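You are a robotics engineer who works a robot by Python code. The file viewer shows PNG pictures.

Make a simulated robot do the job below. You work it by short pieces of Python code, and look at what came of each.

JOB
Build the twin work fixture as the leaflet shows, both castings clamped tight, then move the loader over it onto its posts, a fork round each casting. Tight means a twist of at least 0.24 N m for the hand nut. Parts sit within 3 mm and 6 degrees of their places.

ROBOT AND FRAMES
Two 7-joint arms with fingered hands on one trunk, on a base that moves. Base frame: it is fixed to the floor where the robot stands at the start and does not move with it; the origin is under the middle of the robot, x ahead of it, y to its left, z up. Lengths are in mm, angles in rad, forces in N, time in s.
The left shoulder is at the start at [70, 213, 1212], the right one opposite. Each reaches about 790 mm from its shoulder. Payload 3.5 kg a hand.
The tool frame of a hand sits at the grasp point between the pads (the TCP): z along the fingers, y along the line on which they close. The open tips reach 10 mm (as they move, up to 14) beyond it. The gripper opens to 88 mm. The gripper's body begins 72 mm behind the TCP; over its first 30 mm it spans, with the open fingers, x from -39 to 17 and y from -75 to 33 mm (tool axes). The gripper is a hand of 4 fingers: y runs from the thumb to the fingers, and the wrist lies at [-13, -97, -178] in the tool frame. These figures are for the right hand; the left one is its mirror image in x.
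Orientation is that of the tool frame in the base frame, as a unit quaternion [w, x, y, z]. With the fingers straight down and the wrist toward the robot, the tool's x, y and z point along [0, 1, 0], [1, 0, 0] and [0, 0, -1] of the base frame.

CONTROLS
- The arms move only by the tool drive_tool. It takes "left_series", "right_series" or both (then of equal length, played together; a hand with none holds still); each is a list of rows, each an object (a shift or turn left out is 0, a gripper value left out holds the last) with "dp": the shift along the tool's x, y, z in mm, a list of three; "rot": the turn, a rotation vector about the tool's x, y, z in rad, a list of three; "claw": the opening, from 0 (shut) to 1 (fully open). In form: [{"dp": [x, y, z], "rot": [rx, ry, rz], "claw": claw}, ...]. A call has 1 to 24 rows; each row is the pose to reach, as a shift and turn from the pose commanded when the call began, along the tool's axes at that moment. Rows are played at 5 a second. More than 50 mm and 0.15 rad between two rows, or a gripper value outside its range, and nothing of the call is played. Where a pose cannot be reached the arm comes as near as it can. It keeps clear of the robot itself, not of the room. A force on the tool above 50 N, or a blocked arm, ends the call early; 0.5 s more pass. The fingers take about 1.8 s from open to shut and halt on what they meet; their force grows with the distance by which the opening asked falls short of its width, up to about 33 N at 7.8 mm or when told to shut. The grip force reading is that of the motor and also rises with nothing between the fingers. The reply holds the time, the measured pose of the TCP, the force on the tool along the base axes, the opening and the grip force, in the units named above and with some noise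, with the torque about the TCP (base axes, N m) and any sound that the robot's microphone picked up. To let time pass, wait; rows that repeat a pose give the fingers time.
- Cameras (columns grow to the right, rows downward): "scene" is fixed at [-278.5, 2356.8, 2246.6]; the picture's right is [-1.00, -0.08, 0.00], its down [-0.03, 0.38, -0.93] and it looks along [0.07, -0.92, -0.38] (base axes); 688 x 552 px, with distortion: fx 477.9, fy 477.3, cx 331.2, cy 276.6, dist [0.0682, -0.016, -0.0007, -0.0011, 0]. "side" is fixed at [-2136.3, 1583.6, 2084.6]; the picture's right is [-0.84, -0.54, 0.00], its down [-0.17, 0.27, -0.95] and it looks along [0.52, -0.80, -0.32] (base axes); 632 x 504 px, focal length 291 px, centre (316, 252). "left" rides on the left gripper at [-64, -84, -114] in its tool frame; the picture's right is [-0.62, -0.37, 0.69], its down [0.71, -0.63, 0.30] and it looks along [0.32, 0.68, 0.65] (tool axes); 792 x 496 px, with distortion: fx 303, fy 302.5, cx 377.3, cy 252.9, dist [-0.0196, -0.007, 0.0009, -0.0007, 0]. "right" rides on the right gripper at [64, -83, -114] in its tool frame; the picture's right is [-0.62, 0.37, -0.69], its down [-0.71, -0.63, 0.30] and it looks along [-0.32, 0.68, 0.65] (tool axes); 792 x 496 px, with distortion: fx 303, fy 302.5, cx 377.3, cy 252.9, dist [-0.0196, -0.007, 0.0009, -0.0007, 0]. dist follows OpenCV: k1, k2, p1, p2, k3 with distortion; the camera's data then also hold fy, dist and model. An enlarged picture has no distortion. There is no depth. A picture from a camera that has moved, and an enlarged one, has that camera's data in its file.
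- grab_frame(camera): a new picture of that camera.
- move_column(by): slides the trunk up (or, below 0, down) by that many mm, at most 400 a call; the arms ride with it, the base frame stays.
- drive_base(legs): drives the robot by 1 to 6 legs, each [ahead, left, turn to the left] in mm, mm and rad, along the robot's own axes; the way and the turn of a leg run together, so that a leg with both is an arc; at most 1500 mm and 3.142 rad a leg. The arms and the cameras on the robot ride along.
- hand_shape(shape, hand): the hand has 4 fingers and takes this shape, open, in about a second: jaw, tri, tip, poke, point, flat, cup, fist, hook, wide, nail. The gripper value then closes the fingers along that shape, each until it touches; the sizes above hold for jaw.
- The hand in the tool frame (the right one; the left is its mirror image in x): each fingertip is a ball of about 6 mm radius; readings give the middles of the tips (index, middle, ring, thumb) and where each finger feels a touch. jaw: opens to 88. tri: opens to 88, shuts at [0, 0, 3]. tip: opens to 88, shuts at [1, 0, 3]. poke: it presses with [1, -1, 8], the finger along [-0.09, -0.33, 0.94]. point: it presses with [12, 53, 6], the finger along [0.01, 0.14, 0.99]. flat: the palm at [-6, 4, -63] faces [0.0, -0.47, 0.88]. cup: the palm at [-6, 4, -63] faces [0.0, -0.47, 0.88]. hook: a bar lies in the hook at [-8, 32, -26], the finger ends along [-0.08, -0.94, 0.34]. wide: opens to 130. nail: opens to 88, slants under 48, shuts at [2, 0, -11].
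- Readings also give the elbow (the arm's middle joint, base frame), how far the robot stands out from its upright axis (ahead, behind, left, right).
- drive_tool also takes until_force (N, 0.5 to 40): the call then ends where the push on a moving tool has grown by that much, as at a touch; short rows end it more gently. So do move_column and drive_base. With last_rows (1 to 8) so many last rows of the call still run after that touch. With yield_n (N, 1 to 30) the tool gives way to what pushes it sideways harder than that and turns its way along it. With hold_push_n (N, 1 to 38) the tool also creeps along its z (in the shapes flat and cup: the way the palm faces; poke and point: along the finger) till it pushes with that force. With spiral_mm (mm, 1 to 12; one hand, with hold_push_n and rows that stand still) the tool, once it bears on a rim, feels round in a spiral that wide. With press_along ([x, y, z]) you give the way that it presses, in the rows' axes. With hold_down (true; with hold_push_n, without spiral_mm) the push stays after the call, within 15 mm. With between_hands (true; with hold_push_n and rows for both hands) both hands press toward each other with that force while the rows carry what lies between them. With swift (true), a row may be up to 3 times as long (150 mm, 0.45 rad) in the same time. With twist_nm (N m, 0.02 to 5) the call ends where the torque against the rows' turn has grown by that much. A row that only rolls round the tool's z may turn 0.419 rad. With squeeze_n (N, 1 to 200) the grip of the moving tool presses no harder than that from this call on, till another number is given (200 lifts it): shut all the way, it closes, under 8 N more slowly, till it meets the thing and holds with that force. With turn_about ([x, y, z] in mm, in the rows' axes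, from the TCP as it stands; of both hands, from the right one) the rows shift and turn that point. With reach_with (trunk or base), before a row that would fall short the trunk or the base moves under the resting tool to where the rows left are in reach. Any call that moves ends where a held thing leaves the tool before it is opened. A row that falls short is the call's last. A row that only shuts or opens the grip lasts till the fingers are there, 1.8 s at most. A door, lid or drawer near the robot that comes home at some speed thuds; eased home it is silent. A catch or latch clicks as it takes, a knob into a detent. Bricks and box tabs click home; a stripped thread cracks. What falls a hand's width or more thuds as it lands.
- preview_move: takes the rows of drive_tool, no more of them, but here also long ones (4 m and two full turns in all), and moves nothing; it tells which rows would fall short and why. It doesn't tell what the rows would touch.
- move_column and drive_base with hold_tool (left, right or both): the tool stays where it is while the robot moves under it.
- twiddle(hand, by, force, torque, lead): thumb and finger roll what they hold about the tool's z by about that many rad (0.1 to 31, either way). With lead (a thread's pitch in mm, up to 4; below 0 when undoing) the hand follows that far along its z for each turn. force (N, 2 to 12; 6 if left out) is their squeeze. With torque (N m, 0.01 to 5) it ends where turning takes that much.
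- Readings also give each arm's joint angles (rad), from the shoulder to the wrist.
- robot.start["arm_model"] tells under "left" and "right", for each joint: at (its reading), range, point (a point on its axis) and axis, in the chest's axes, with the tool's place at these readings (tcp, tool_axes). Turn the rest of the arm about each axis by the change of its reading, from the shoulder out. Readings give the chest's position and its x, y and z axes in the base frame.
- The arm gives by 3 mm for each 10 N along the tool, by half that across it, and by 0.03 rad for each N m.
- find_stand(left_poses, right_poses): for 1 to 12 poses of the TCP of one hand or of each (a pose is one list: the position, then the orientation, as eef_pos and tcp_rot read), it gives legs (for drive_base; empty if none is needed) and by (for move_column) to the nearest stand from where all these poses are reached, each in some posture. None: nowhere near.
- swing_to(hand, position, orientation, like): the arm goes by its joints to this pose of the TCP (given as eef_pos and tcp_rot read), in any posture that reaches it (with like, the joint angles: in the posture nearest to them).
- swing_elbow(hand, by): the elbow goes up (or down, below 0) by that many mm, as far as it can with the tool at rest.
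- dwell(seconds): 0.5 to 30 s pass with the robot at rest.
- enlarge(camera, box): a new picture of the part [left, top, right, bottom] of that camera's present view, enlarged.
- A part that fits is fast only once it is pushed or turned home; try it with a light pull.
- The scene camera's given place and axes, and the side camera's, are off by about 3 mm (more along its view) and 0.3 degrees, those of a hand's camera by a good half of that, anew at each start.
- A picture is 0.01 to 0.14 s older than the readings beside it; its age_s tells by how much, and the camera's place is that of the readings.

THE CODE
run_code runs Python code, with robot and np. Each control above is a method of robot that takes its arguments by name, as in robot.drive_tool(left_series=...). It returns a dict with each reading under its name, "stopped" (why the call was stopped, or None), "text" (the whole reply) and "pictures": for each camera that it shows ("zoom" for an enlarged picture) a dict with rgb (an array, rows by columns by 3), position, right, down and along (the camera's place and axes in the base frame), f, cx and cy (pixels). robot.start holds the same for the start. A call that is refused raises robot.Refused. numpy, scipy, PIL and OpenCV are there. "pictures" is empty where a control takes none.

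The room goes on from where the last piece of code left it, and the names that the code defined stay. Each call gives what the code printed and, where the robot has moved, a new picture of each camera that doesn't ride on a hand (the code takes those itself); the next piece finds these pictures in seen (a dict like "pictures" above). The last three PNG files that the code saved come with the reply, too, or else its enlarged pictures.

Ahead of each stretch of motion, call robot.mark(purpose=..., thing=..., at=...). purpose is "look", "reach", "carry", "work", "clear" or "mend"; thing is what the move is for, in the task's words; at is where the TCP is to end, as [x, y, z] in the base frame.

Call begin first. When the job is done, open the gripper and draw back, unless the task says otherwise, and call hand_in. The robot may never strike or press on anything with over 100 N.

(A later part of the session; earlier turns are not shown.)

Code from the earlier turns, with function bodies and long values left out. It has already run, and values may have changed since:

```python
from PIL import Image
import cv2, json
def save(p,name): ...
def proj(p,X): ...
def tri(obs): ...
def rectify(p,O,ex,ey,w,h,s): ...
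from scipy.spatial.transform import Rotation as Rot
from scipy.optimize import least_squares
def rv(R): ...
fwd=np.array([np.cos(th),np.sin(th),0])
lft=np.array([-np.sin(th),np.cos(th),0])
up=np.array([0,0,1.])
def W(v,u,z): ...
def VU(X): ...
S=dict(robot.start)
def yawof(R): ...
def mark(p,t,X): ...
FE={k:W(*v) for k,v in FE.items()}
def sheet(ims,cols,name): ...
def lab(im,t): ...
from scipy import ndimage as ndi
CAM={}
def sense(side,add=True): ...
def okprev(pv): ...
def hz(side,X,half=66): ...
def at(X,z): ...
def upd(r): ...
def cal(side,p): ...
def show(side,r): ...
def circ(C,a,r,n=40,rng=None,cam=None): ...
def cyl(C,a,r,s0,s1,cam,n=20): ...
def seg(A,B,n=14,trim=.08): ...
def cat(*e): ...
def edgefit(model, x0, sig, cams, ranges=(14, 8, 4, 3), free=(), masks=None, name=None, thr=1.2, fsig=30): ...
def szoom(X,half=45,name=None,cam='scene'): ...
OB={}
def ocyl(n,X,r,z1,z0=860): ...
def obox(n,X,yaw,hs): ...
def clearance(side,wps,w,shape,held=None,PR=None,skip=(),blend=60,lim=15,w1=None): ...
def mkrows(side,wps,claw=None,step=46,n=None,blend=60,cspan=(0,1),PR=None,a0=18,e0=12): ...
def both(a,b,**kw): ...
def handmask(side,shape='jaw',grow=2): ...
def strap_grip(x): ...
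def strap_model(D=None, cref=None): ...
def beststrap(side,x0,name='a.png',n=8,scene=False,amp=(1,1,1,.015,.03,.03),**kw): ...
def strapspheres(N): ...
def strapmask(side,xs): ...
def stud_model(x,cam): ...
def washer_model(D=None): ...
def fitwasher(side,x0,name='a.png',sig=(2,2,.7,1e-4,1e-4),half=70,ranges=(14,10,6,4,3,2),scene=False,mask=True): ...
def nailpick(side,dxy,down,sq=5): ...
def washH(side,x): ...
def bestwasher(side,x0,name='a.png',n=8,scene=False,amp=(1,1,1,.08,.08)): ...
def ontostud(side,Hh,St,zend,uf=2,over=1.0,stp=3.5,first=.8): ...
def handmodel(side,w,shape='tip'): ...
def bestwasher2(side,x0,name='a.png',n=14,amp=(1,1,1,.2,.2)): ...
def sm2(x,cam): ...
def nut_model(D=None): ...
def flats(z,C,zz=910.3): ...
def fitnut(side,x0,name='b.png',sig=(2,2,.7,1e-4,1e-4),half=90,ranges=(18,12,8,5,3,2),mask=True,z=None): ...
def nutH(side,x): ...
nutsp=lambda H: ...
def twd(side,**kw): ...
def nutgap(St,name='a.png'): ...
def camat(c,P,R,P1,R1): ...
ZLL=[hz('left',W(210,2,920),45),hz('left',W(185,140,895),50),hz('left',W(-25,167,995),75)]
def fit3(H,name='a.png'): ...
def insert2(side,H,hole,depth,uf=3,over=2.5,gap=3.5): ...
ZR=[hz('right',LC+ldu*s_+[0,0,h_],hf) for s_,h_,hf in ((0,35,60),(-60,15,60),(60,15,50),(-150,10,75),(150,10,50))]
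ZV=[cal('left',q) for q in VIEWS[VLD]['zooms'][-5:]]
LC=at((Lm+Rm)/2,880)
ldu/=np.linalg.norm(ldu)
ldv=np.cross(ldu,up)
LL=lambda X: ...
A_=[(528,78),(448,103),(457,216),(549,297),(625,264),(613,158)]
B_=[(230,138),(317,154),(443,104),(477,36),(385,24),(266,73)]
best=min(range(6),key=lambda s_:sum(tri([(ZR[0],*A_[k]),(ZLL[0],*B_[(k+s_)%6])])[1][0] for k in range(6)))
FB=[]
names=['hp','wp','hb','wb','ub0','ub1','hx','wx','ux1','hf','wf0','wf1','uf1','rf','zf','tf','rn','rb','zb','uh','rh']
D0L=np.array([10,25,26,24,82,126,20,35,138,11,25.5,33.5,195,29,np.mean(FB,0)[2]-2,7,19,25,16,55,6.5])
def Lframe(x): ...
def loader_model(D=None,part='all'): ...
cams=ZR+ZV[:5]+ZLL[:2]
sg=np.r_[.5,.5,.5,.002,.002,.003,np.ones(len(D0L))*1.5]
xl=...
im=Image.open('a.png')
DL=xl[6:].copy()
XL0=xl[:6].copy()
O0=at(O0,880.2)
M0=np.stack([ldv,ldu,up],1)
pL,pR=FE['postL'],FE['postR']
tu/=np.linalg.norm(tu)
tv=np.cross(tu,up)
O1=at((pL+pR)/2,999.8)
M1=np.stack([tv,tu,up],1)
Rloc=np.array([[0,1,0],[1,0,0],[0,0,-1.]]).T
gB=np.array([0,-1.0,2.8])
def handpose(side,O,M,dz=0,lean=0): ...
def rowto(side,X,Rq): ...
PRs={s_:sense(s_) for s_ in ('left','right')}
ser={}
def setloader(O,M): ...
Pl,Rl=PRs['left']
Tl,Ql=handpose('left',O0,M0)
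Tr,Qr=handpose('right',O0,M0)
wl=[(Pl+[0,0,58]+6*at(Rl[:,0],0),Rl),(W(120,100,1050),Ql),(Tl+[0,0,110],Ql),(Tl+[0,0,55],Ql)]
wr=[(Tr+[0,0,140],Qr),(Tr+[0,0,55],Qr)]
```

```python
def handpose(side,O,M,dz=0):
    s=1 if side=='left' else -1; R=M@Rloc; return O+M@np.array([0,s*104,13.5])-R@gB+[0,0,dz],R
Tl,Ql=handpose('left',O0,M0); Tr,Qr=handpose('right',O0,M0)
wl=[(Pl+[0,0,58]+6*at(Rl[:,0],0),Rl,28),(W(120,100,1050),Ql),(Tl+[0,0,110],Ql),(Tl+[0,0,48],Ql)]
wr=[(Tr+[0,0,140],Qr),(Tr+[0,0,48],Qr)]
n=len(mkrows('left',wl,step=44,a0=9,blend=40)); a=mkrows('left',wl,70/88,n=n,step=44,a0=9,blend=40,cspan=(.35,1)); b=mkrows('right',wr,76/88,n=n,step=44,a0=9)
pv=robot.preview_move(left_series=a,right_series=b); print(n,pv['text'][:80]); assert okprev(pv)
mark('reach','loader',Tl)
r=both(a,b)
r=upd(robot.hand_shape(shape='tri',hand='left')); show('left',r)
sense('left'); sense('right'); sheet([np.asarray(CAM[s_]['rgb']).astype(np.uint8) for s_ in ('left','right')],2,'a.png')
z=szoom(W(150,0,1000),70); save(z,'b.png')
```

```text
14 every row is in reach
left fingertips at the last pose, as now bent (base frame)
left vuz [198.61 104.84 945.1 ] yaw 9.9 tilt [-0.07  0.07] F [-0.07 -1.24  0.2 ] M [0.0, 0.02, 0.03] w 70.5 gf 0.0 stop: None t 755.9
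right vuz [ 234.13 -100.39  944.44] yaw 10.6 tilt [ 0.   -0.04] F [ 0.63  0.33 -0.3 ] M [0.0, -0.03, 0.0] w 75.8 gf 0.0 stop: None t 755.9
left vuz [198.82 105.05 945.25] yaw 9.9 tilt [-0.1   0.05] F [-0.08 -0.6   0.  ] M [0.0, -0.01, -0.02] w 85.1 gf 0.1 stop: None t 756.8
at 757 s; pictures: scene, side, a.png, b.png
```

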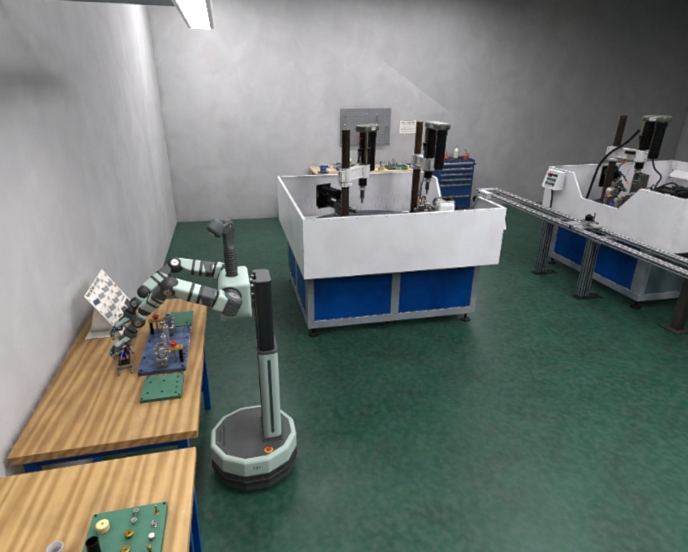

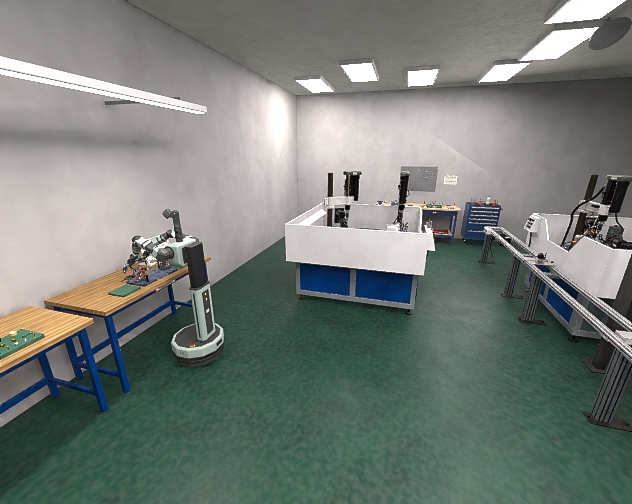

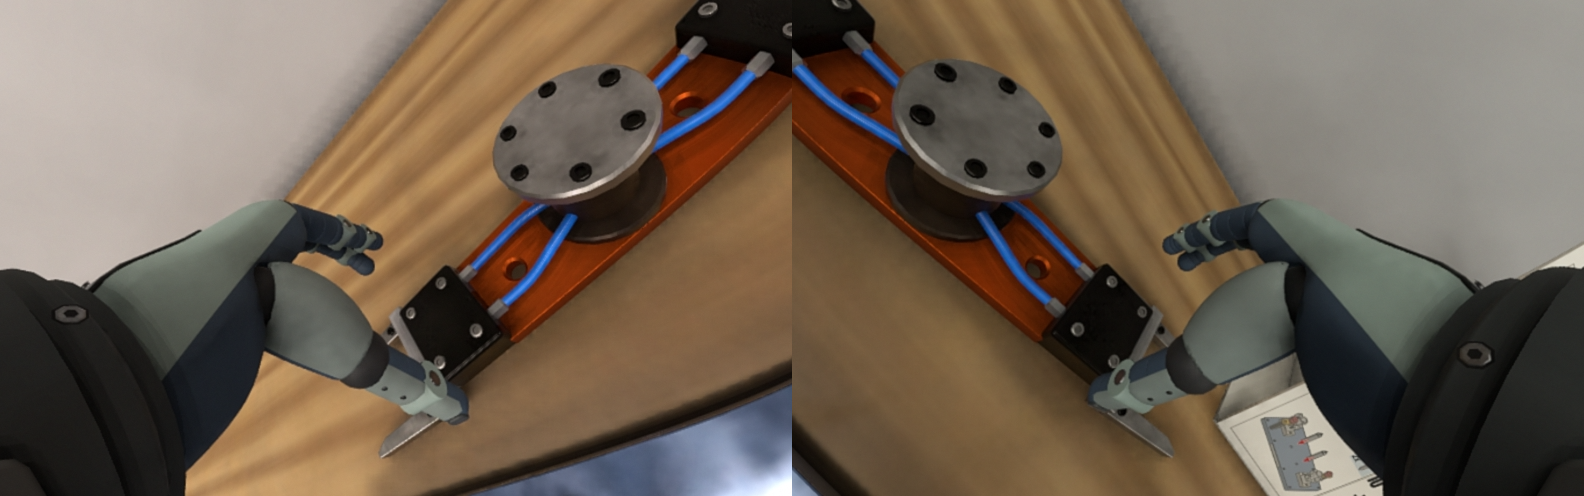

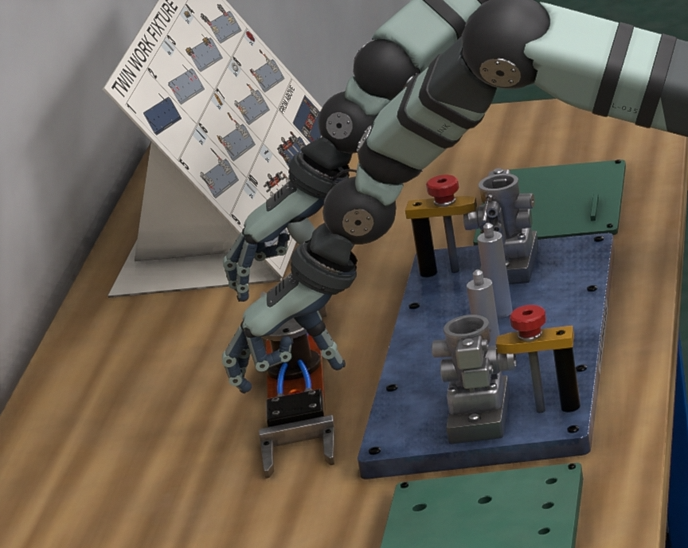

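```python
names2=['hp','wp','hb','wb','ub0','ub1','hx','wx','ux1','hf','wf0','wf1','uf1','rf','zf','tf','rn','rb','zb','uh','rh','rs','zs','rt']
def lmodel(D=None,M_=None,side=None):
    def m(x,cam):
        O=x[:3]; M=Rot.from_rotvec(x[3:6]).as_matrix()@M_; d=dict(zip(names2,x[6:] if D is None else D)); X=lambda a,b,c:O+M@np.array([a,b,c],float); cl=M.T@(cam-O); a=M[:,2]; s=-1; t=1 if side=='left' else -1; e=[]
        e+=[circ(X(0,0,d['zf']),a,d['rt'],24,rng=(-80,80),cam=cam),circ(X(0,0,d['zf']),a,d['rt'],24,rng=(125,235),cam=cam),circ(X(0,0,d['zf']-d['tf']),a,d['rf'],24,rng=(-60,60),cam=cam),circ(X(0,0,d['hp']),a,d['rb'],16,rng=(-40,40),cam=cam)]
        e+=[seg(X(s*d['wp'],-t*30,d['hp']),X(s*d['wp'],t*80,d['hp']),30),seg(X(s*d['wp'],-t*30,0.3),X(s*d['wp'],t*80,0.3),30),seg(X(-s*d['wp'],t*45,d['hp']),X(-s*d['wp'],t*75,d['hp']),10),circ(X(0,t*d['uh'],d['hp']),a,d['rh'],24)]
        e+=[seg(X(-s*(d['wb']-.5),t*83,d['hb']-.5),X(-s*(d['wb']-.5),t*124,d['hb']-.5),12),seg(X(s*d['wb'],t*83,.8),X(s*d['wb'],t*124,.8),12),seg(X(-23,t*(d['ub1']-.5),d['hb']-.5),X(23,t*(d['ub1']-.5),d['hb']-.5),10)]
        e+=[seg(X(s*d['wf0'],t*160,d['hf']),X(s*d['wf0'],t*183,d['hf']),8),seg(X(s*d['wf1'],t*160,d['hf']),X(s*d['wf1'],t*192,d['hf']),8),seg(X(s*d['wf1'],t*160,.3),X(s*d['wf1'],t*192,.3),8)]
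        for q in (1,-1):
            for uu in (90,117.9): e+=[circ(X(q*17.9,t*uu,d['zs']),a,d['rs'],14)]
        return cat(*e)
    return m
def lzooms(side,O,M):
    t=1 if side=='left' else -1; sense(side); out=[]
    for loc_,hf in (((0,t*75,18),105),((0,0,45),120),((-25,t*150,8),90)):
        try: out.append(hz(side,O+M@np.array(loc_,float),hf))
        except Exception as e: print('no zoom',loc_)
    return out
DL2=np.r_[DL,3.4,27.5,28.8]; DL2[names2.index('tf')]=6.5; DL2[names2.index('hp')]=11.5; DL2[names2.index('rh')]=6.5
def fitL(side,O,M,name='a.png',D=None,free=False,ranges=(16,10,6,4,3,2),sig=(1.5,1.5,1.5,.01,.01,.01)):
    zs=lzooms(side,O,M); mk=[handmask(side,grow=2)(q) for q in zs]
    if free: x,sd=edgefit(lmodel(None,M,side),np.r_[O,0,0,0,DL2],np.r_[sig,np.ones(len(DL2))*.6],zs,ranges=ranges,name=name,thr=.7,masks=mk)
    else: x,sd=edgefit(lmodel(DL2,M,side),np.r_[O,0,0,0],np.array(sig),zs,ranges=ranges,name=name,thr=.7,masks=mk)
    O2=x[:3]; M2=Rot.from_rotvec(x[3:6]).as_matrix()@M; P,R=sense(side); t=1 if side=='left' else -1
    print(side,'loader',VU(O2),'yaw %.2f'%np.degrees(np.arctan2(M2[:,0]@lft,M2[:,0]@fwd)),'rise of v,u axes deg',np.degrees(M2[2,:2]),'| block grip pt in tool',R.T@(O2+M2@np.array([0,t*104,13.5])-P),'sd',sd[:3],np.degrees(sd[3:6]))
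    fitL.x=x; return O2,M2
Ol,Ml=fitL('left',O0,M0,'a.png',free=True); dl=fitL.x[6:]
Or,Mr=fitL('right',O0,M0,'b.png',free=True); dr=fitL.x[6:]
print({n:(round(float(a_),1),round(float(b_),1)) for n,a_,b_ in zip(names2,dl,dr)})
```

```text
left loader [215.1    1.72 880.43] yaw 10.21 rise of v,u axes deg [-0.94 -0.16] | block grip pt in tool [-0.61 -1.99 51.61] sd [0.1  0.13 0.33] [0.11 0.15 0.05]
right loader [214.92   2.49 880.46] yaw 10.39 rise of v,u axes deg [-1.06  0.33] | block grip pt in tool [ 0.28 -0.19 50.19] sd [0.16 0.07 0.35] [0.14 0.11 0.06]
{'hp': (11.4, 11.4), 'wp': (26.9, 26.8), 'hb': (27.7, 27.9), 'wb': (27.0, 26.4), 'ub0': (80.3, 80.3), 'ub1': (127.0, 126.4), 'hx': (17.3, 17.3), 'wx': (34.9, 34.9), 'ux1': (139.8, 139.8), 'hf': (10.4, 10.6), 'wf0': (24.6, 24.2), 'wf1': (33.3, 33.3), 'uf1': (195.9, 195.9), 'rf': (30.8, 30.2), 'zf': (69.0, 68.9), 'tf': (6.6, 7.2), 'rn': (19.0, 19.0), 'rb': (27.1, 26.9), 'zb': (16.1, 16.1), 'uh': (55.2, 55.4), 'rh': (6.1, 6.0), 'rs': (3.4, 3.3), 'zs': (27.7, 27.2), 'rt': (29.1, 29.1)}
at 757 s; pictures: a.png, b.png
```

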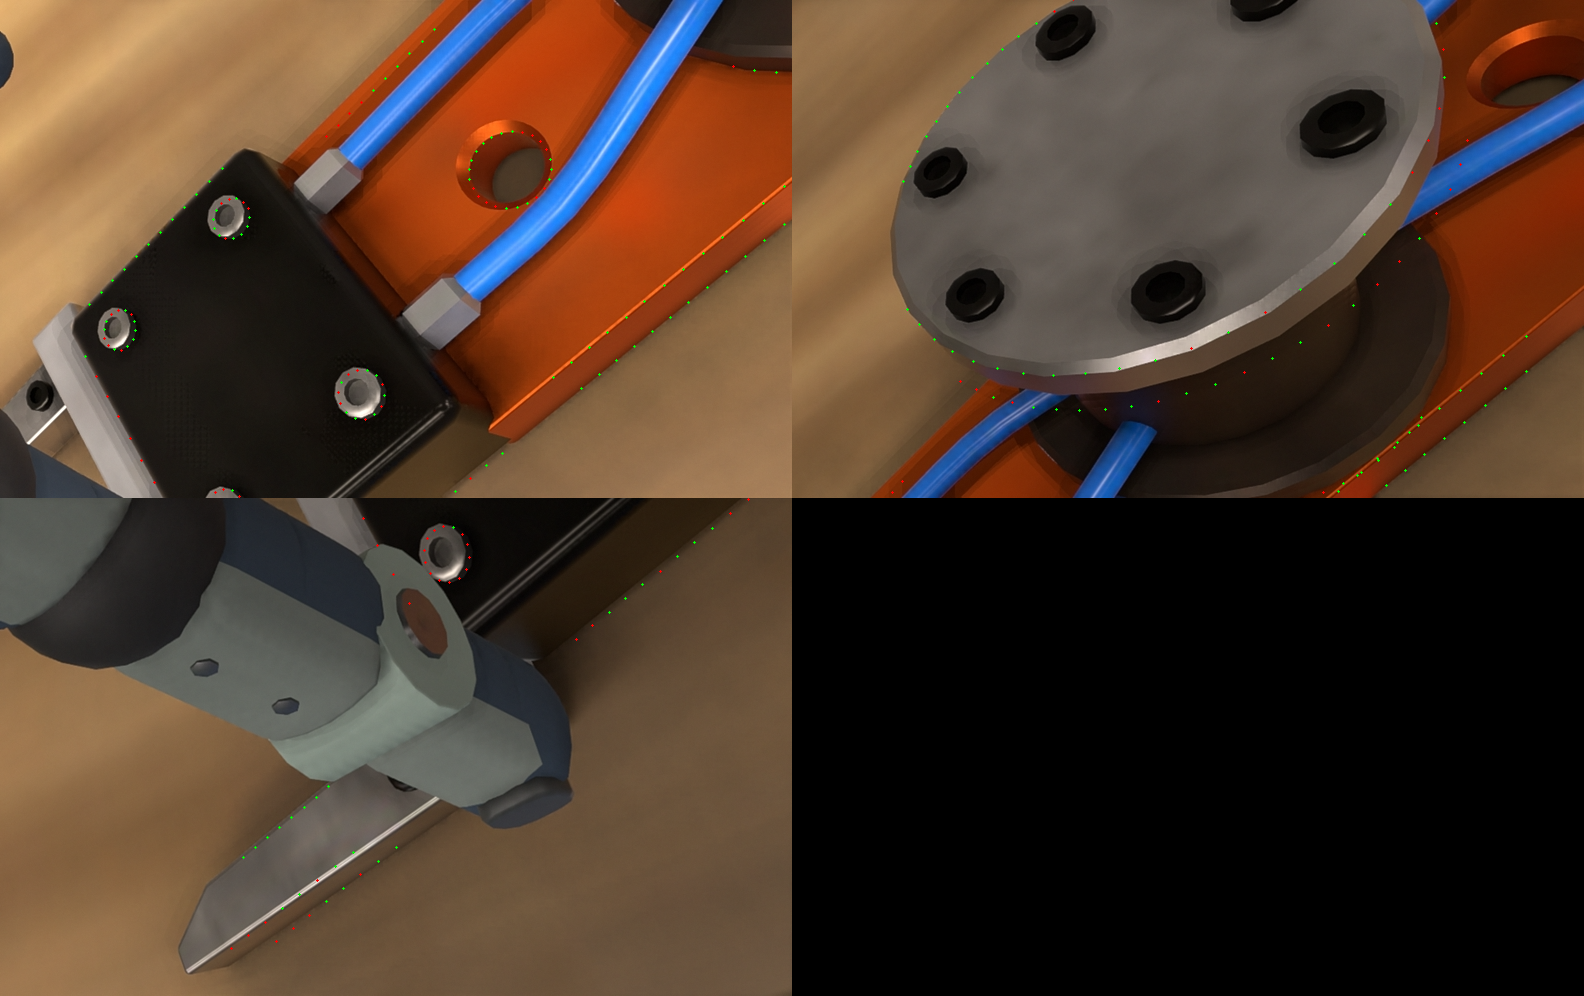

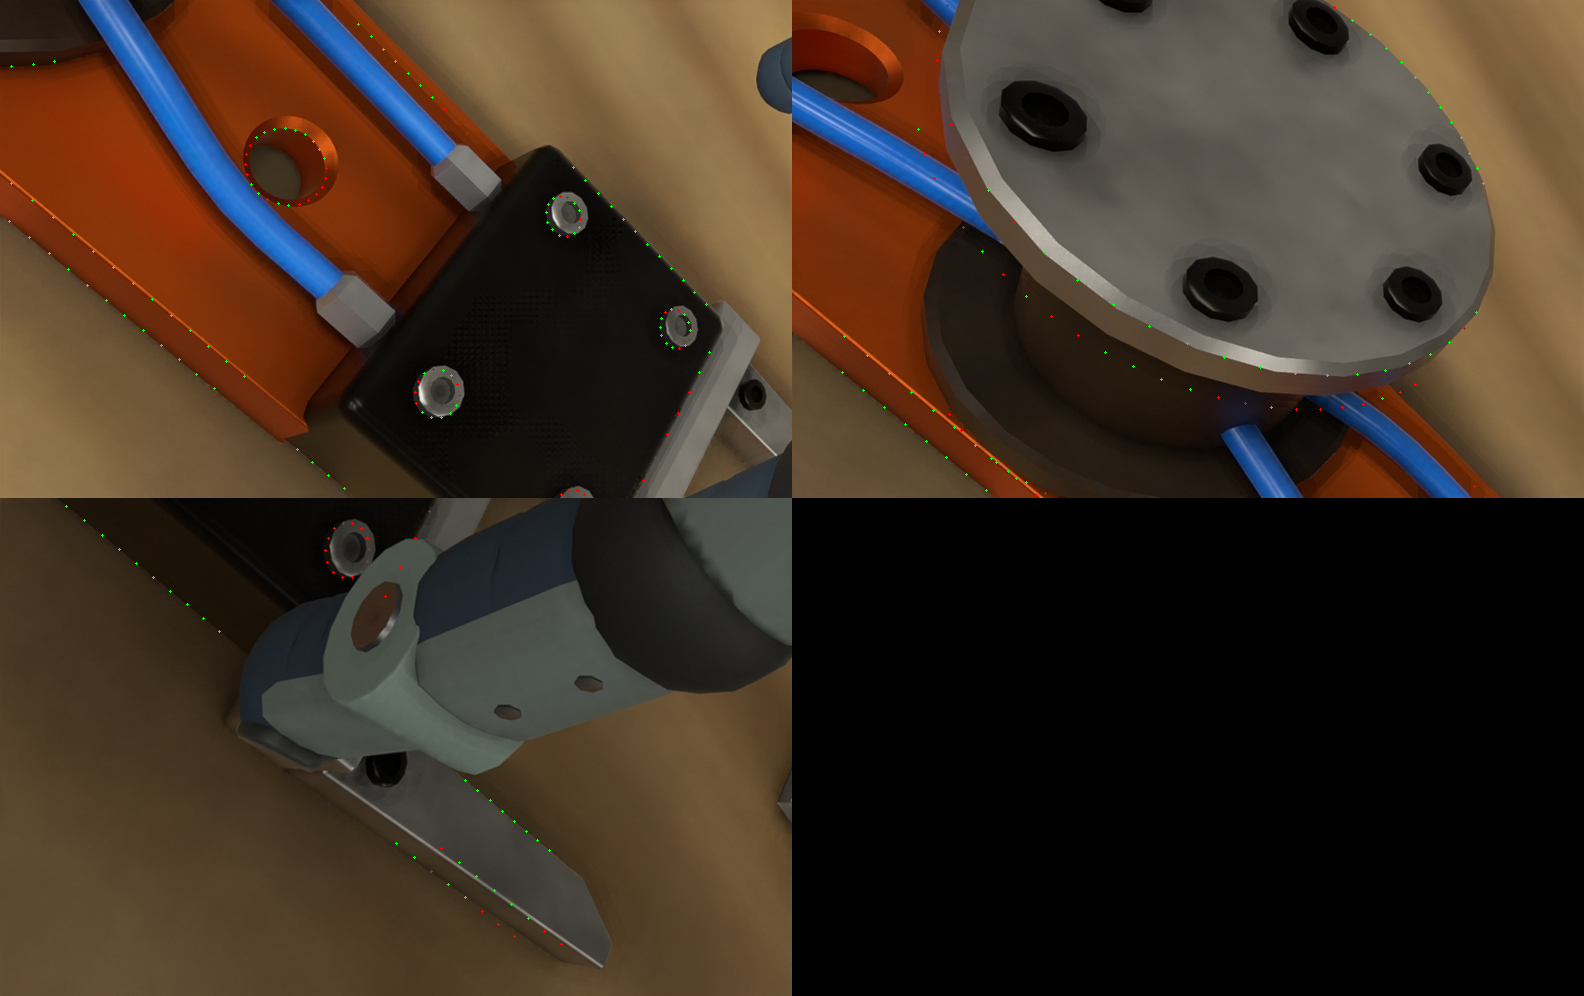

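```python
LM={}
for t,n in ((1,'L'),(-1,'R')):
    for q,m_ in ((-1,'n'),(1,'f')):
        for uu,o_ in ((90,'i'),(117.9,'o')): LM[n+m_+o_]=np.array([q*17.9,t*uu,27.5-.2])
for k in range(6): LM['b%d'%k]=np.array([22*np.sin(k*np.pi/3),22*np.cos(k*np.pi/3),69.8])
LM['hL']=np.array([0,55,11.8]); LM['hR']=np.array([0,-55,11.8])
def lpoints(side,O,M,name='a.png',keys=None):
    sense(side); c=cal(side,CAM[side]); out={}; ims=[]; hm=handmask(side,grow=1)(c)
    for k,p_ in LM.items():
        if k[0]=='h' or (keys and k not in keys): continue
        X=O+M@p_; 
        if (X-c['position'])@c['along']<20: continue
        u=proj(c,X)[0]; rp=3.6*303/((X-c['position'])@c['along'])
        if not(rp+2<u[0]<790-rp and rp+2<u[1]<494-rp) or hm[int(u[1]),int(u[0])]: continue
        z=hz(side,X,int(max(30,rp*4))); s_=10; im=rectify(z,X-8*M[:,0]-8*M[:,1],M[:,0],M[:,1],16,16,s_); g=cv2.GaussianBlur(im.mean(2).astype(np.float32),(0,0),1)
        lo,hi=np.percentile(g,4),np.percentile(g,93); mk=(g>lo+.3*(hi-lo)) if k[0]!='b' else (g<lo+.35*(np.percentile(g,70)-lo))
        mk=ndi.binary_fill_holes(ndi.binary_closing(mk,iterations=2)); lb,n_=ndi.label(ndi.binary_opening(mk,iterations=3)); best=None
        for j in range(1,n_+1):
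            yy,xx=np.nonzero(lb==j); rr_=np.sqrt(len(xx)/np.pi)/s_; cc=np.array([xx.mean(),yy.mean()])/s_-8; ev=np.linalg.eigvalsh(np.cov(xx,yy))
            if 2.7<rr_<4.9 and np.linalg.norm(cc)<4 and ev[1]/ev[0]<(1.5 if k[0]!='b' else 2.6): best=(cc,rr_)
        if best:
            Y=X+best[0][0]*M[:,0]+best[0][1]*M[:,1]; d=Y-z['position']; out[k]=(z['position'],d/np.linalg.norm(d)); cv2.circle(im,tuple(((best[0]+8)*s_).astype(int).tolist()),int(best[1]*s_),(0,255,0),1)
        ims.append(lab(im,k))
    if name: sheet(ims,8,name)
    return out
def lpnp(obs,O,M,sig=(3,3,3,.03,.03,.03)):
    def res(x,e_=False):
        Mq=Rot.from_rotvec(x[3:]).as_matrix()@M; e=np.array([np.cross(O+x[:3]+Mq@LM[k.strip('_')]-o,d) for k,(o,d) in obs.items()])
        return np.linalg.norm(e,axis=1) if e_ else np.r_[e.ravel()/.12,x/np.array(sig)]
    so=least_squares(res,np.zeros(6),x_scale=np.array(sig),loss='soft_l1',f_scale=2); x=so.x; sd=np.sqrt(np.diag(np.linalg.inv(so.jac.T@so.jac)))
    O2=O+x[:3]; M2=Rot.from_rotvec(x[3:]).as_matrix()@M
    print('loader',VU(O2),'yaw %.2f'%np.degrees(np.arctan2(M2[:,0]@lft,M2[:,0]@fwd)),'rise v,u',np.degrees(M2[2,:2]),'sd',sd[:3],np.degrees(sd[3:]),{k:round(float(e),2) for k,e in zip(obs,res(x,True))}); return O2,M2
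def gpt(side,O,M):
    P,R=sense(side); t=1 if side=='left' else -1; g=R.T@(O+M@np.array([0,t*104,13.5])-P); print(side,'grip pt in tool',g,'turn deg',np.degrees(rv(R.T@M@Rloc))); return g
ol=lpoints('left',O0,M0,'a.png'); Ol,Ml=lpnp(ol,O0,M0); gpt('left',Ol,Ml)
orr=lpoints('right',O0,M0,'b.png'); Or,Mr=lpnp(orr,O0,M0); gpt('right',Or,Mr)
```

```text
loader [215.94   2.09 881.43] yaw 10.35 rise v,u [-0.22 -0.12] sd [0.26 0.16 0.21] [0.13 0.2  0.11] {'Lni': 0.18, 'Lfi': 0.05, 'Lfo': 0.06, 'b0': 0.07, 'b1': 0.05, 'b2': 0.03, 'b3': 0.07, 'b4': 0.05, 'b5': 0.05}
left grip pt in tool [-0.4  -1.53 50.54] turn deg [ 0.14 -0.19 -0.46]
loader [215.91   2.55 881.03] yaw 10.22 rise v,u [-0.5   0.36] sd [0.27 0.15 0.21] [0.15 0.19 0.12] {'Rni': 0.23, 'Rfi': 0.15, 'Rfo': 0.23, 'b0': 0.08, 'b1': 0.02, 'b2': 0.1, 'b3': 0.12, 'b4': 0.02, 'b5': 0.06}
right grip pt in tool [ 0.14  0.36 49.68] turn deg [0.33 0.38 0.34]
at 757 s; pictures: a.png, b.png
```

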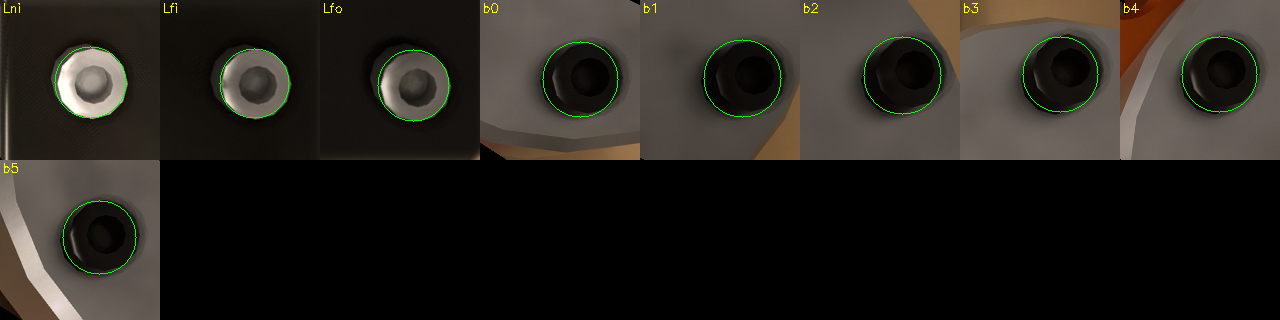

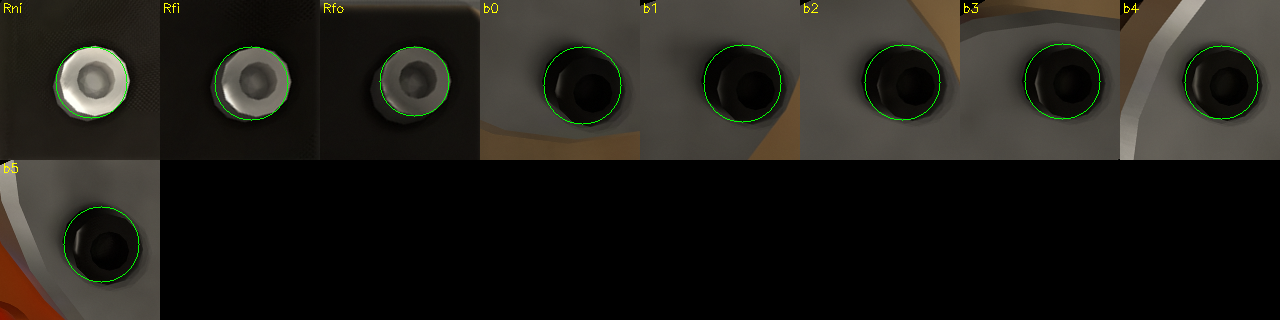

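```python
def level(M):
    v_=at(M[:,0],0); v_/=np.linalg.norm(v_); return np.stack([v_,np.cross(up,v_),up],1)
def lv(O,M,side):   # same block point, level attitude
    t=1 if side=='left' else -1; p_=np.array([0,t*104,13.5]); return O+M@p_-level(M)@p_,level(M)
Tl,Ql=handpose('left',*lv(Ol,Ml,'left')); Tr,Qr=handpose('right',*lv(Or,Mr,'right'))
a=mkrows('left',[(Tl,Ql)],68/88,n=6,step=14,a0=8,e0=4); b=mkrows('right',[(Tr,Qr)],68/88,n=6,step=14,a0=8,e0=4)
mark('reach','loader',Tl)
r=both(a,b); print(S['left_fingertips'],S['right_fingertips'])
ol=lpoints('left',Ol,Ml,'b.png'); Ol,Ml=lpnp(ol,Ol,Ml); gl_=gpt('left',Ol,Ml)
orr=lpoints('right',Or,Mr,'c.png'); Or,Mr=lpnp(orr,Or,Mr); gr_=gpt('right',Or,Mr)
sheet([np.asarray(CAM[s_]['rgb']).astype(np.uint8) for s_ in ('left','right')]+[np.asarray(szoom(W(200,100,910),22)['rgb']).astype(np.uint8)],2,'a.png')
```

```text
left vuz [197.58 103.18 897.53] yaw 10.3 tilt [-0.17  0.02] F [-0.16  0.15  0.  ] M [0.02, 0.01, -0.03] w 66.7 gf 0.1 stop: None t 759.0
right vuz [ 235.37 -100.16  896.44] yaw 10.1 tilt [-0.13 -0.07] F [-0.16  0.15 -0.1 ] M [-0.03, 0.01, 0.0] w 69.7 gf 0.2 stop: None t 759.0
[[-6.6, 39.8, 3.0], [6.1, 40.0, 3.2], [20.8, -6.0, -46.3], [0.4, -40.9, 1.5]] [[6.6, 39.9, 4.0], [-7.4, 40.0, 3.3], [-20.9, -5.7, -46.0], [-0.2, -41.1, 3.2]]
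loader [215.61   0.87 881.78] yaw 10.31 rise v,u [-0.3  -0.41] sd [0.33 0.25 0.27] [0.16 0.21 0.19] {'Lni': 0.06, 'Lfi': 0.04, 'b0': 0.06, 'b1': 0.06, 'b5': 0.05}
left grip pt in tool [ 0.21 -0.5   3.  ] turn deg [ 0.14 -0.46  0.01]
loader [215.39   2.99 880.38] yaw 10.14 rise v,u [-0.07  0.28] sd [0.37 0.18 0.26] [0.2  0.21 0.17] {'Rni': 0.39, 'Rfo': 0.19, 'b2': 0.08, 'b3': 0.05, 'b4': 0.09}
right grip pt in tool [ 1.   -1.48  3.07] turn deg [-0.08  0.32 -0.02]
at 759 s; pictures: scene, side, b.png, c.png, a.png
```

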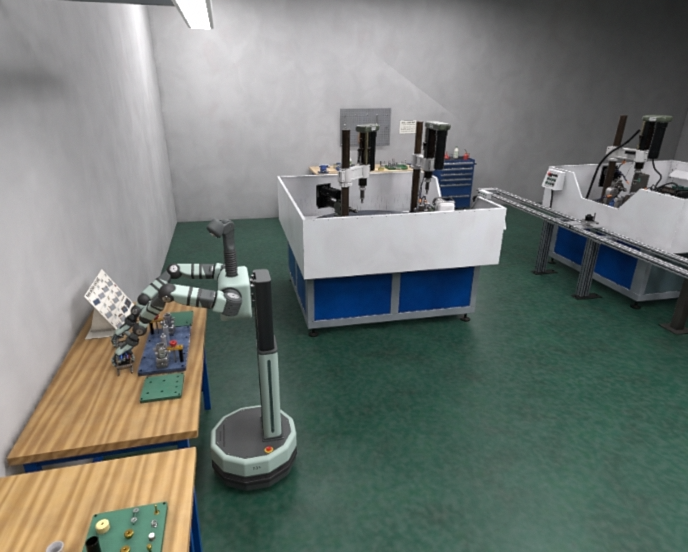

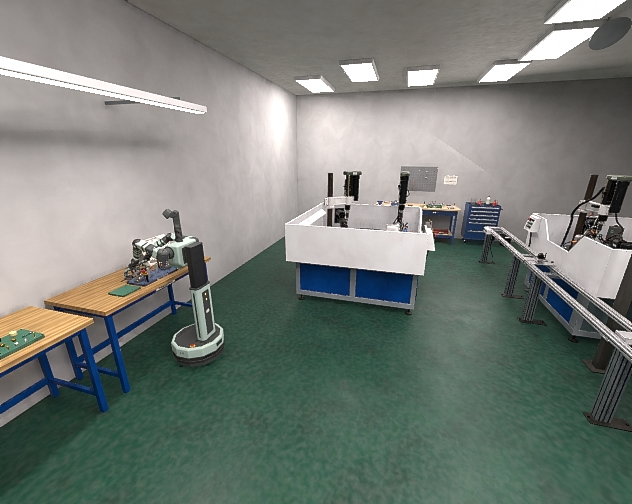

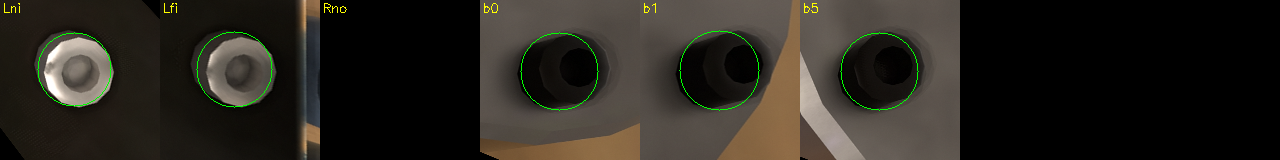

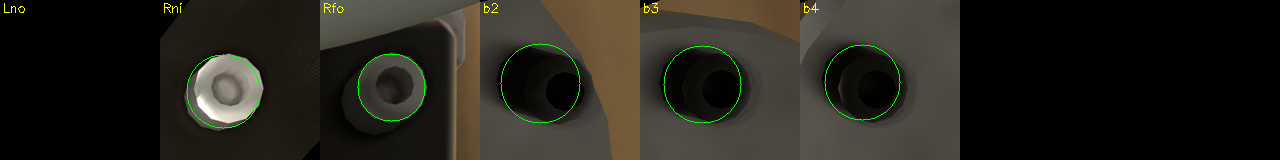

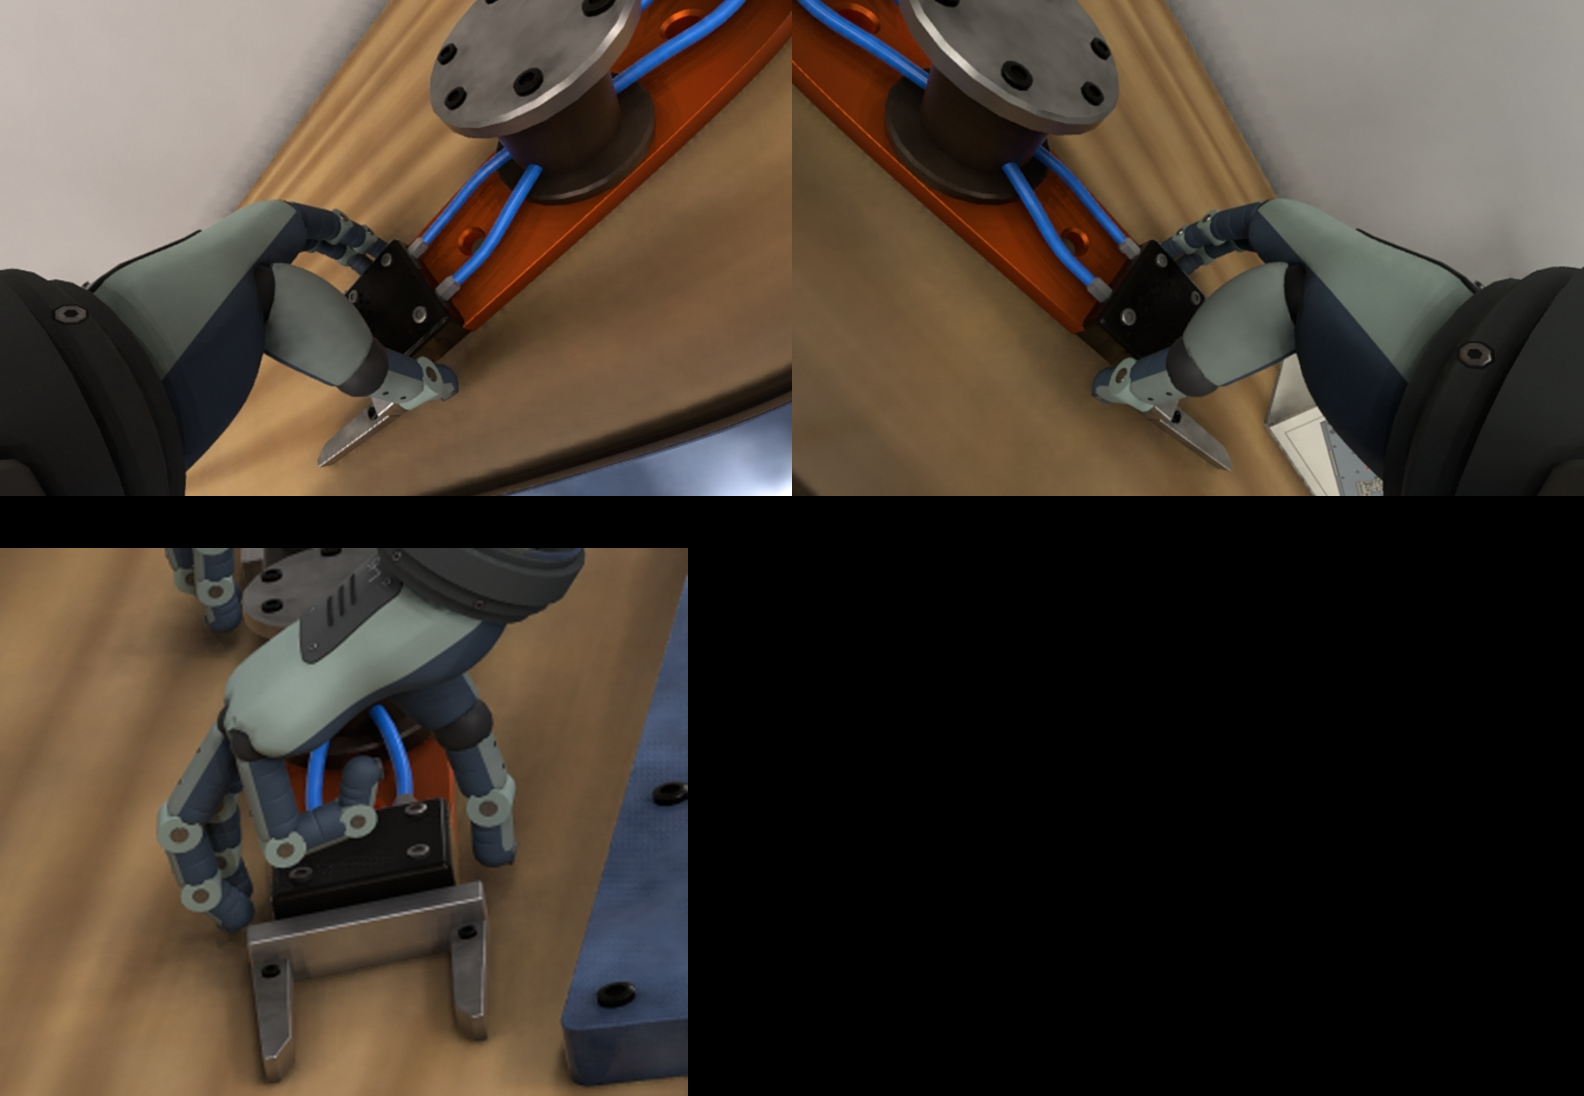

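```python
r=both([{'claw':60/88},{'claw':0.0},{'claw':0.0}],[{'claw':60/88},{'claw':0.0},{'claw':0.0}],squeeze_n=24); print(S['left_fingertips'],S['right_fingertips'])
ol=lpoints('left',Ol,Ml,'b.png'); Ol,Ml=lpnp(ol,Ol,Ml); gl_=gpt('left',Ol,Ml)
orr=lpoints('right',Or,Mr,'c.png'); Or,Mr=lpnp(orr,Or,Mr); gr_=gpt('right',Or,Mr)
sheet([np.asarray(hz(s_,sense(s_)[0],100)['rgb']).astype(np.uint8) for s_ in ('left','right')]+[np.asarray(szoom(W(200,100,910),22)['rgb']).astype(np.uint8)],2,'a.png')
```

```text
left vuz [197.36 103.23 897.4 ] yaw 10.3 tilt [-0.18  0.02] F [-0.95 -0.02 -0.4 ] M [0.0, 0.0, -0.01] w 44.4 gf 24.0 stop: None t 760.7
    left_mean force : [-0.79, -0.32, -0.02]
    left_touch : [[-7.6, 27.9, 2.9], [7.8, 28.0, 3.2], None, [-0.4, -27.5, 2.9]]
right vuz [235.31 -98.97 897.37] yaw 10.1 tilt [-0.13 -0.1 ] F [ 0.71  0.93 -0.1 ] M [0.01, 0.04, 0.02] w 49.9 gf 23.3 stop: None t 760.7
    right_mean force : [0.12, 0.03, 0.01]
    right_touch : [[7.2, 26.8, 2.7], [-7.6, 26.6, 2.8], None, [-0.4, -29.2, 3.4]]
[[-6.7, 31.0, 3.6], [8.6, 31.2, 3.5], [21.7, -6.4, -52.9], [0.0, -30.8, 2.6]] [[7.2, 29.6, 2.4], [-7.1, 31.0, 3.6], [-20.6, -6.2, -48.5], [0.0, -33.3, 3.3]]
loader [215.18   0.66 881.95] yaw 10.11 rise v,u [-0.45 -0.57] sd [0.45 0.44 0.32] [0.3  0.24 0.3 ] {'Lni': 0.01, 'b0': 0.05, 'b1': 0.01, 'b5': 0.04}
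left grip pt in tool [ 0.03 -0.36  3.  ] turn deg [ 0.28 -0.62  0.21]
loader [216.13   2.79 880.83] yaw 10.06 rise v,u [-0.07  0.23] sd [0.37 0.18 0.26] [0.2  0.21 0.17] {'Rni': 0.4, 'Rfo': 0.19, 'b2': 0.08, 'b3': 0.05, 'b4': 0.09}
right grip pt in tool [-0.5  -1.1   3.45] turn deg [-0.08  0.3  -0.  ]
at 761 s; pictures: scene, side, b.png, c.png, a.png
```

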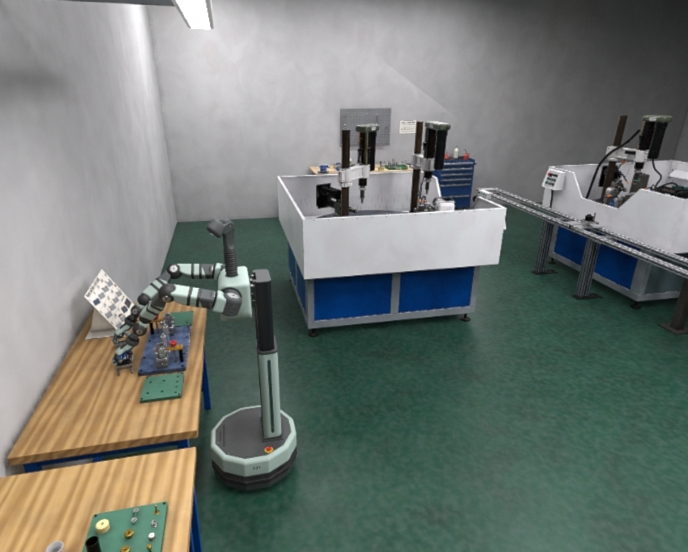

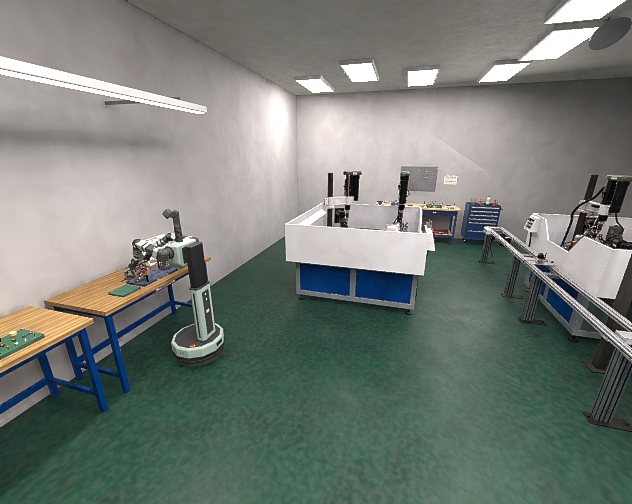

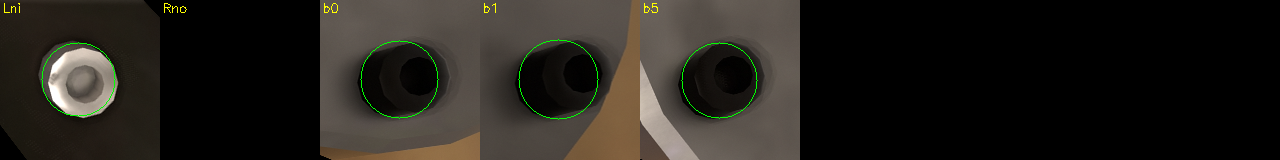

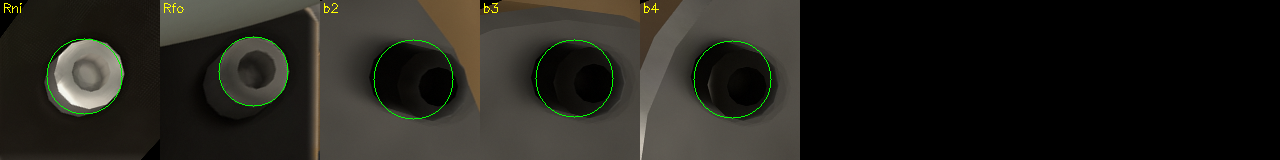

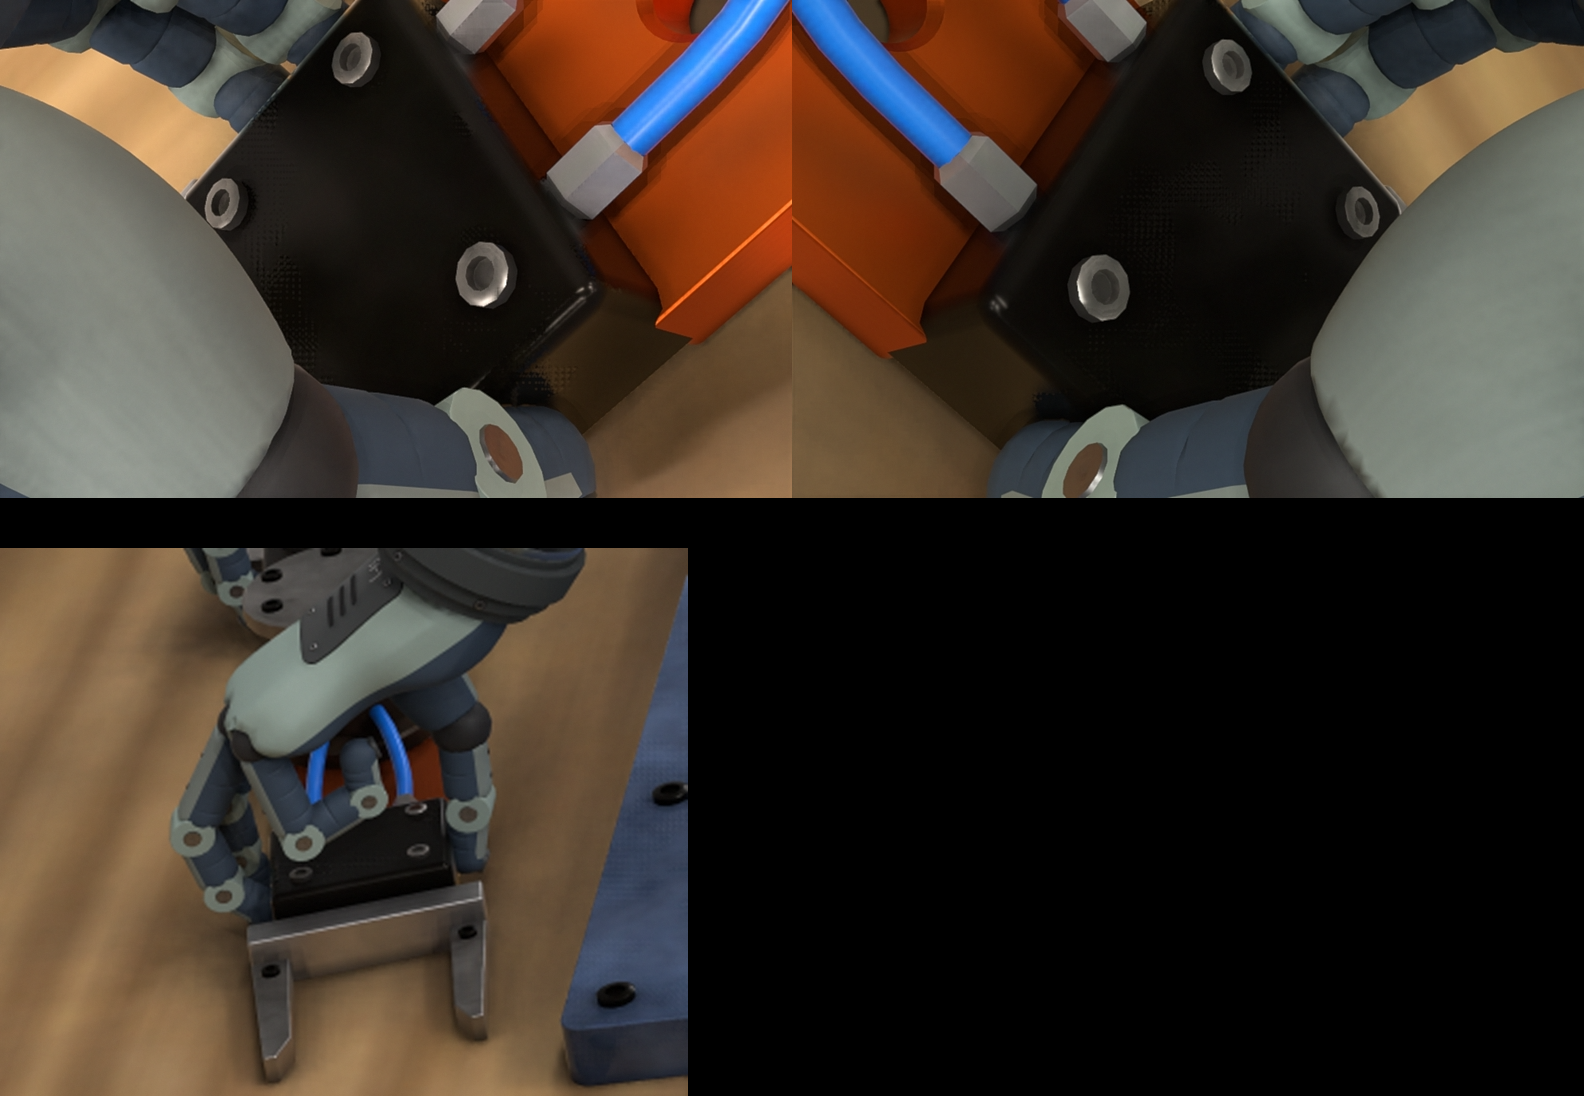

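```python
def intool(side,O,M):
    P,R=sense(side); return R.T@(O-P),R.T@M
IT={'left':intool('left',Ol,Ml),'right':intool('right',Or,Mr)}; G0=(gl_.copy(),gr_.copy())
def rigid_rows(path):
    # path: list of (shift of the loader's centre, world rotation vector), about the loader's present centre
    PR_={s_:sense(s_) for s_ in ('left','right')}; Oc=np.mean([PR_[s_][0]+PR_[s_][1]@IT[s_][0] for s_ in PR_],0); out=[]
    for s_ in ('left','right'):
        P,R=PR_[s_]; rows=[]
        for d,w in path:
            Q=Rot.from_rotvec(w).as_matrix(); rows.append({'dp':list(map(float,R.T@(Oc+np.array(d,float)+Q@(P-Oc)-P))),'rot':list(map(float,R.T@np.array(w,float)))})
        out.append(rows)
    return out
def remeasure(name=None):
    res_={}
    for s_ in ('left','right'):
        P,R=sense(s_); O,M=P+R@IT[s_][0],R@IT[s_][1]; ob=lpoints(s_,O,M,None); O,M=lpnp(ob,O,M,sig=(2,2,2,.015,.015,.015)); gpt(s_,O,M); IT[s_]=intool(s_,O,M); res_[s_]=(O,M,ob)
    return res_
mark('carry','loader',handpose('left',O1,M1)[0])
a,b=rigid_rows([([0,0,z_],[0,0,0]) for z_ in (2,6,11,15,15,15)])
r=both(a,b)
res_=remeasure()
```

```text
left vuz [197.54 104.31 910.58] yaw 10.3 tilt [-0.16  0.13] F [-0.13  1.61 -8.5 ] M [0.02, -0.02, -0.02] w 44.4 gf 24.1 stop: None t 762.7
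    left_mean force : [-0.08, 0.36, -7.42]
    left_touch : [[-7.1, 28.5, 2.8], [7.8, 27.9, 3.0], None, [-0.1, -27.6, 3.1]]
right vuz [236.94 -97.78 911.14] yaw 10.0 tilt [-0.35 -0.12] F [-1.04 -0.31 -8.2 ] M [-0.02, 0.05, 0.02] w 46.2 gf 23.9 stop: None t 762.7
    right_mean force : [0.1, -0.61, -7.28]
    right_touch : [[6.8, 25.8, 3.5], [-7.6, 25.5, 3.2], None, [0.3, -30.2, 2.9]]
loader [215.46   1.89 894.08] yaw 10.11 rise v,u [-0.31 -0.36] sd [0.41 0.4  0.3 ] [0.28 0.23 0.28] {'Lni': 0.0, 'b0': 0.05, 'b1': 0.03, 'b5': 0.03}
left grip pt in tool [ 0.1  -0.26  3.65] turn deg [ 0.17 -0.51  0.16]
loader [217.45   4.16 894.37] yaw 10.06 rise v,u [-0.07  0.46] sd [0.36 0.17 0.26] [0.19 0.2  0.16] {'Rni': 0.4, 'Rfo': 0.19, 'b2': 0.07, 'b3': 0.04, 'b4': 0.1}
right grip pt in tool [-0.33 -1.33  4.12] turn deg [-0.29  0.52 -0.02]
at 763 s; pictures: scene, side, 3089_zoom.png, 3090_zoom.png, 3091_zoom.png
```

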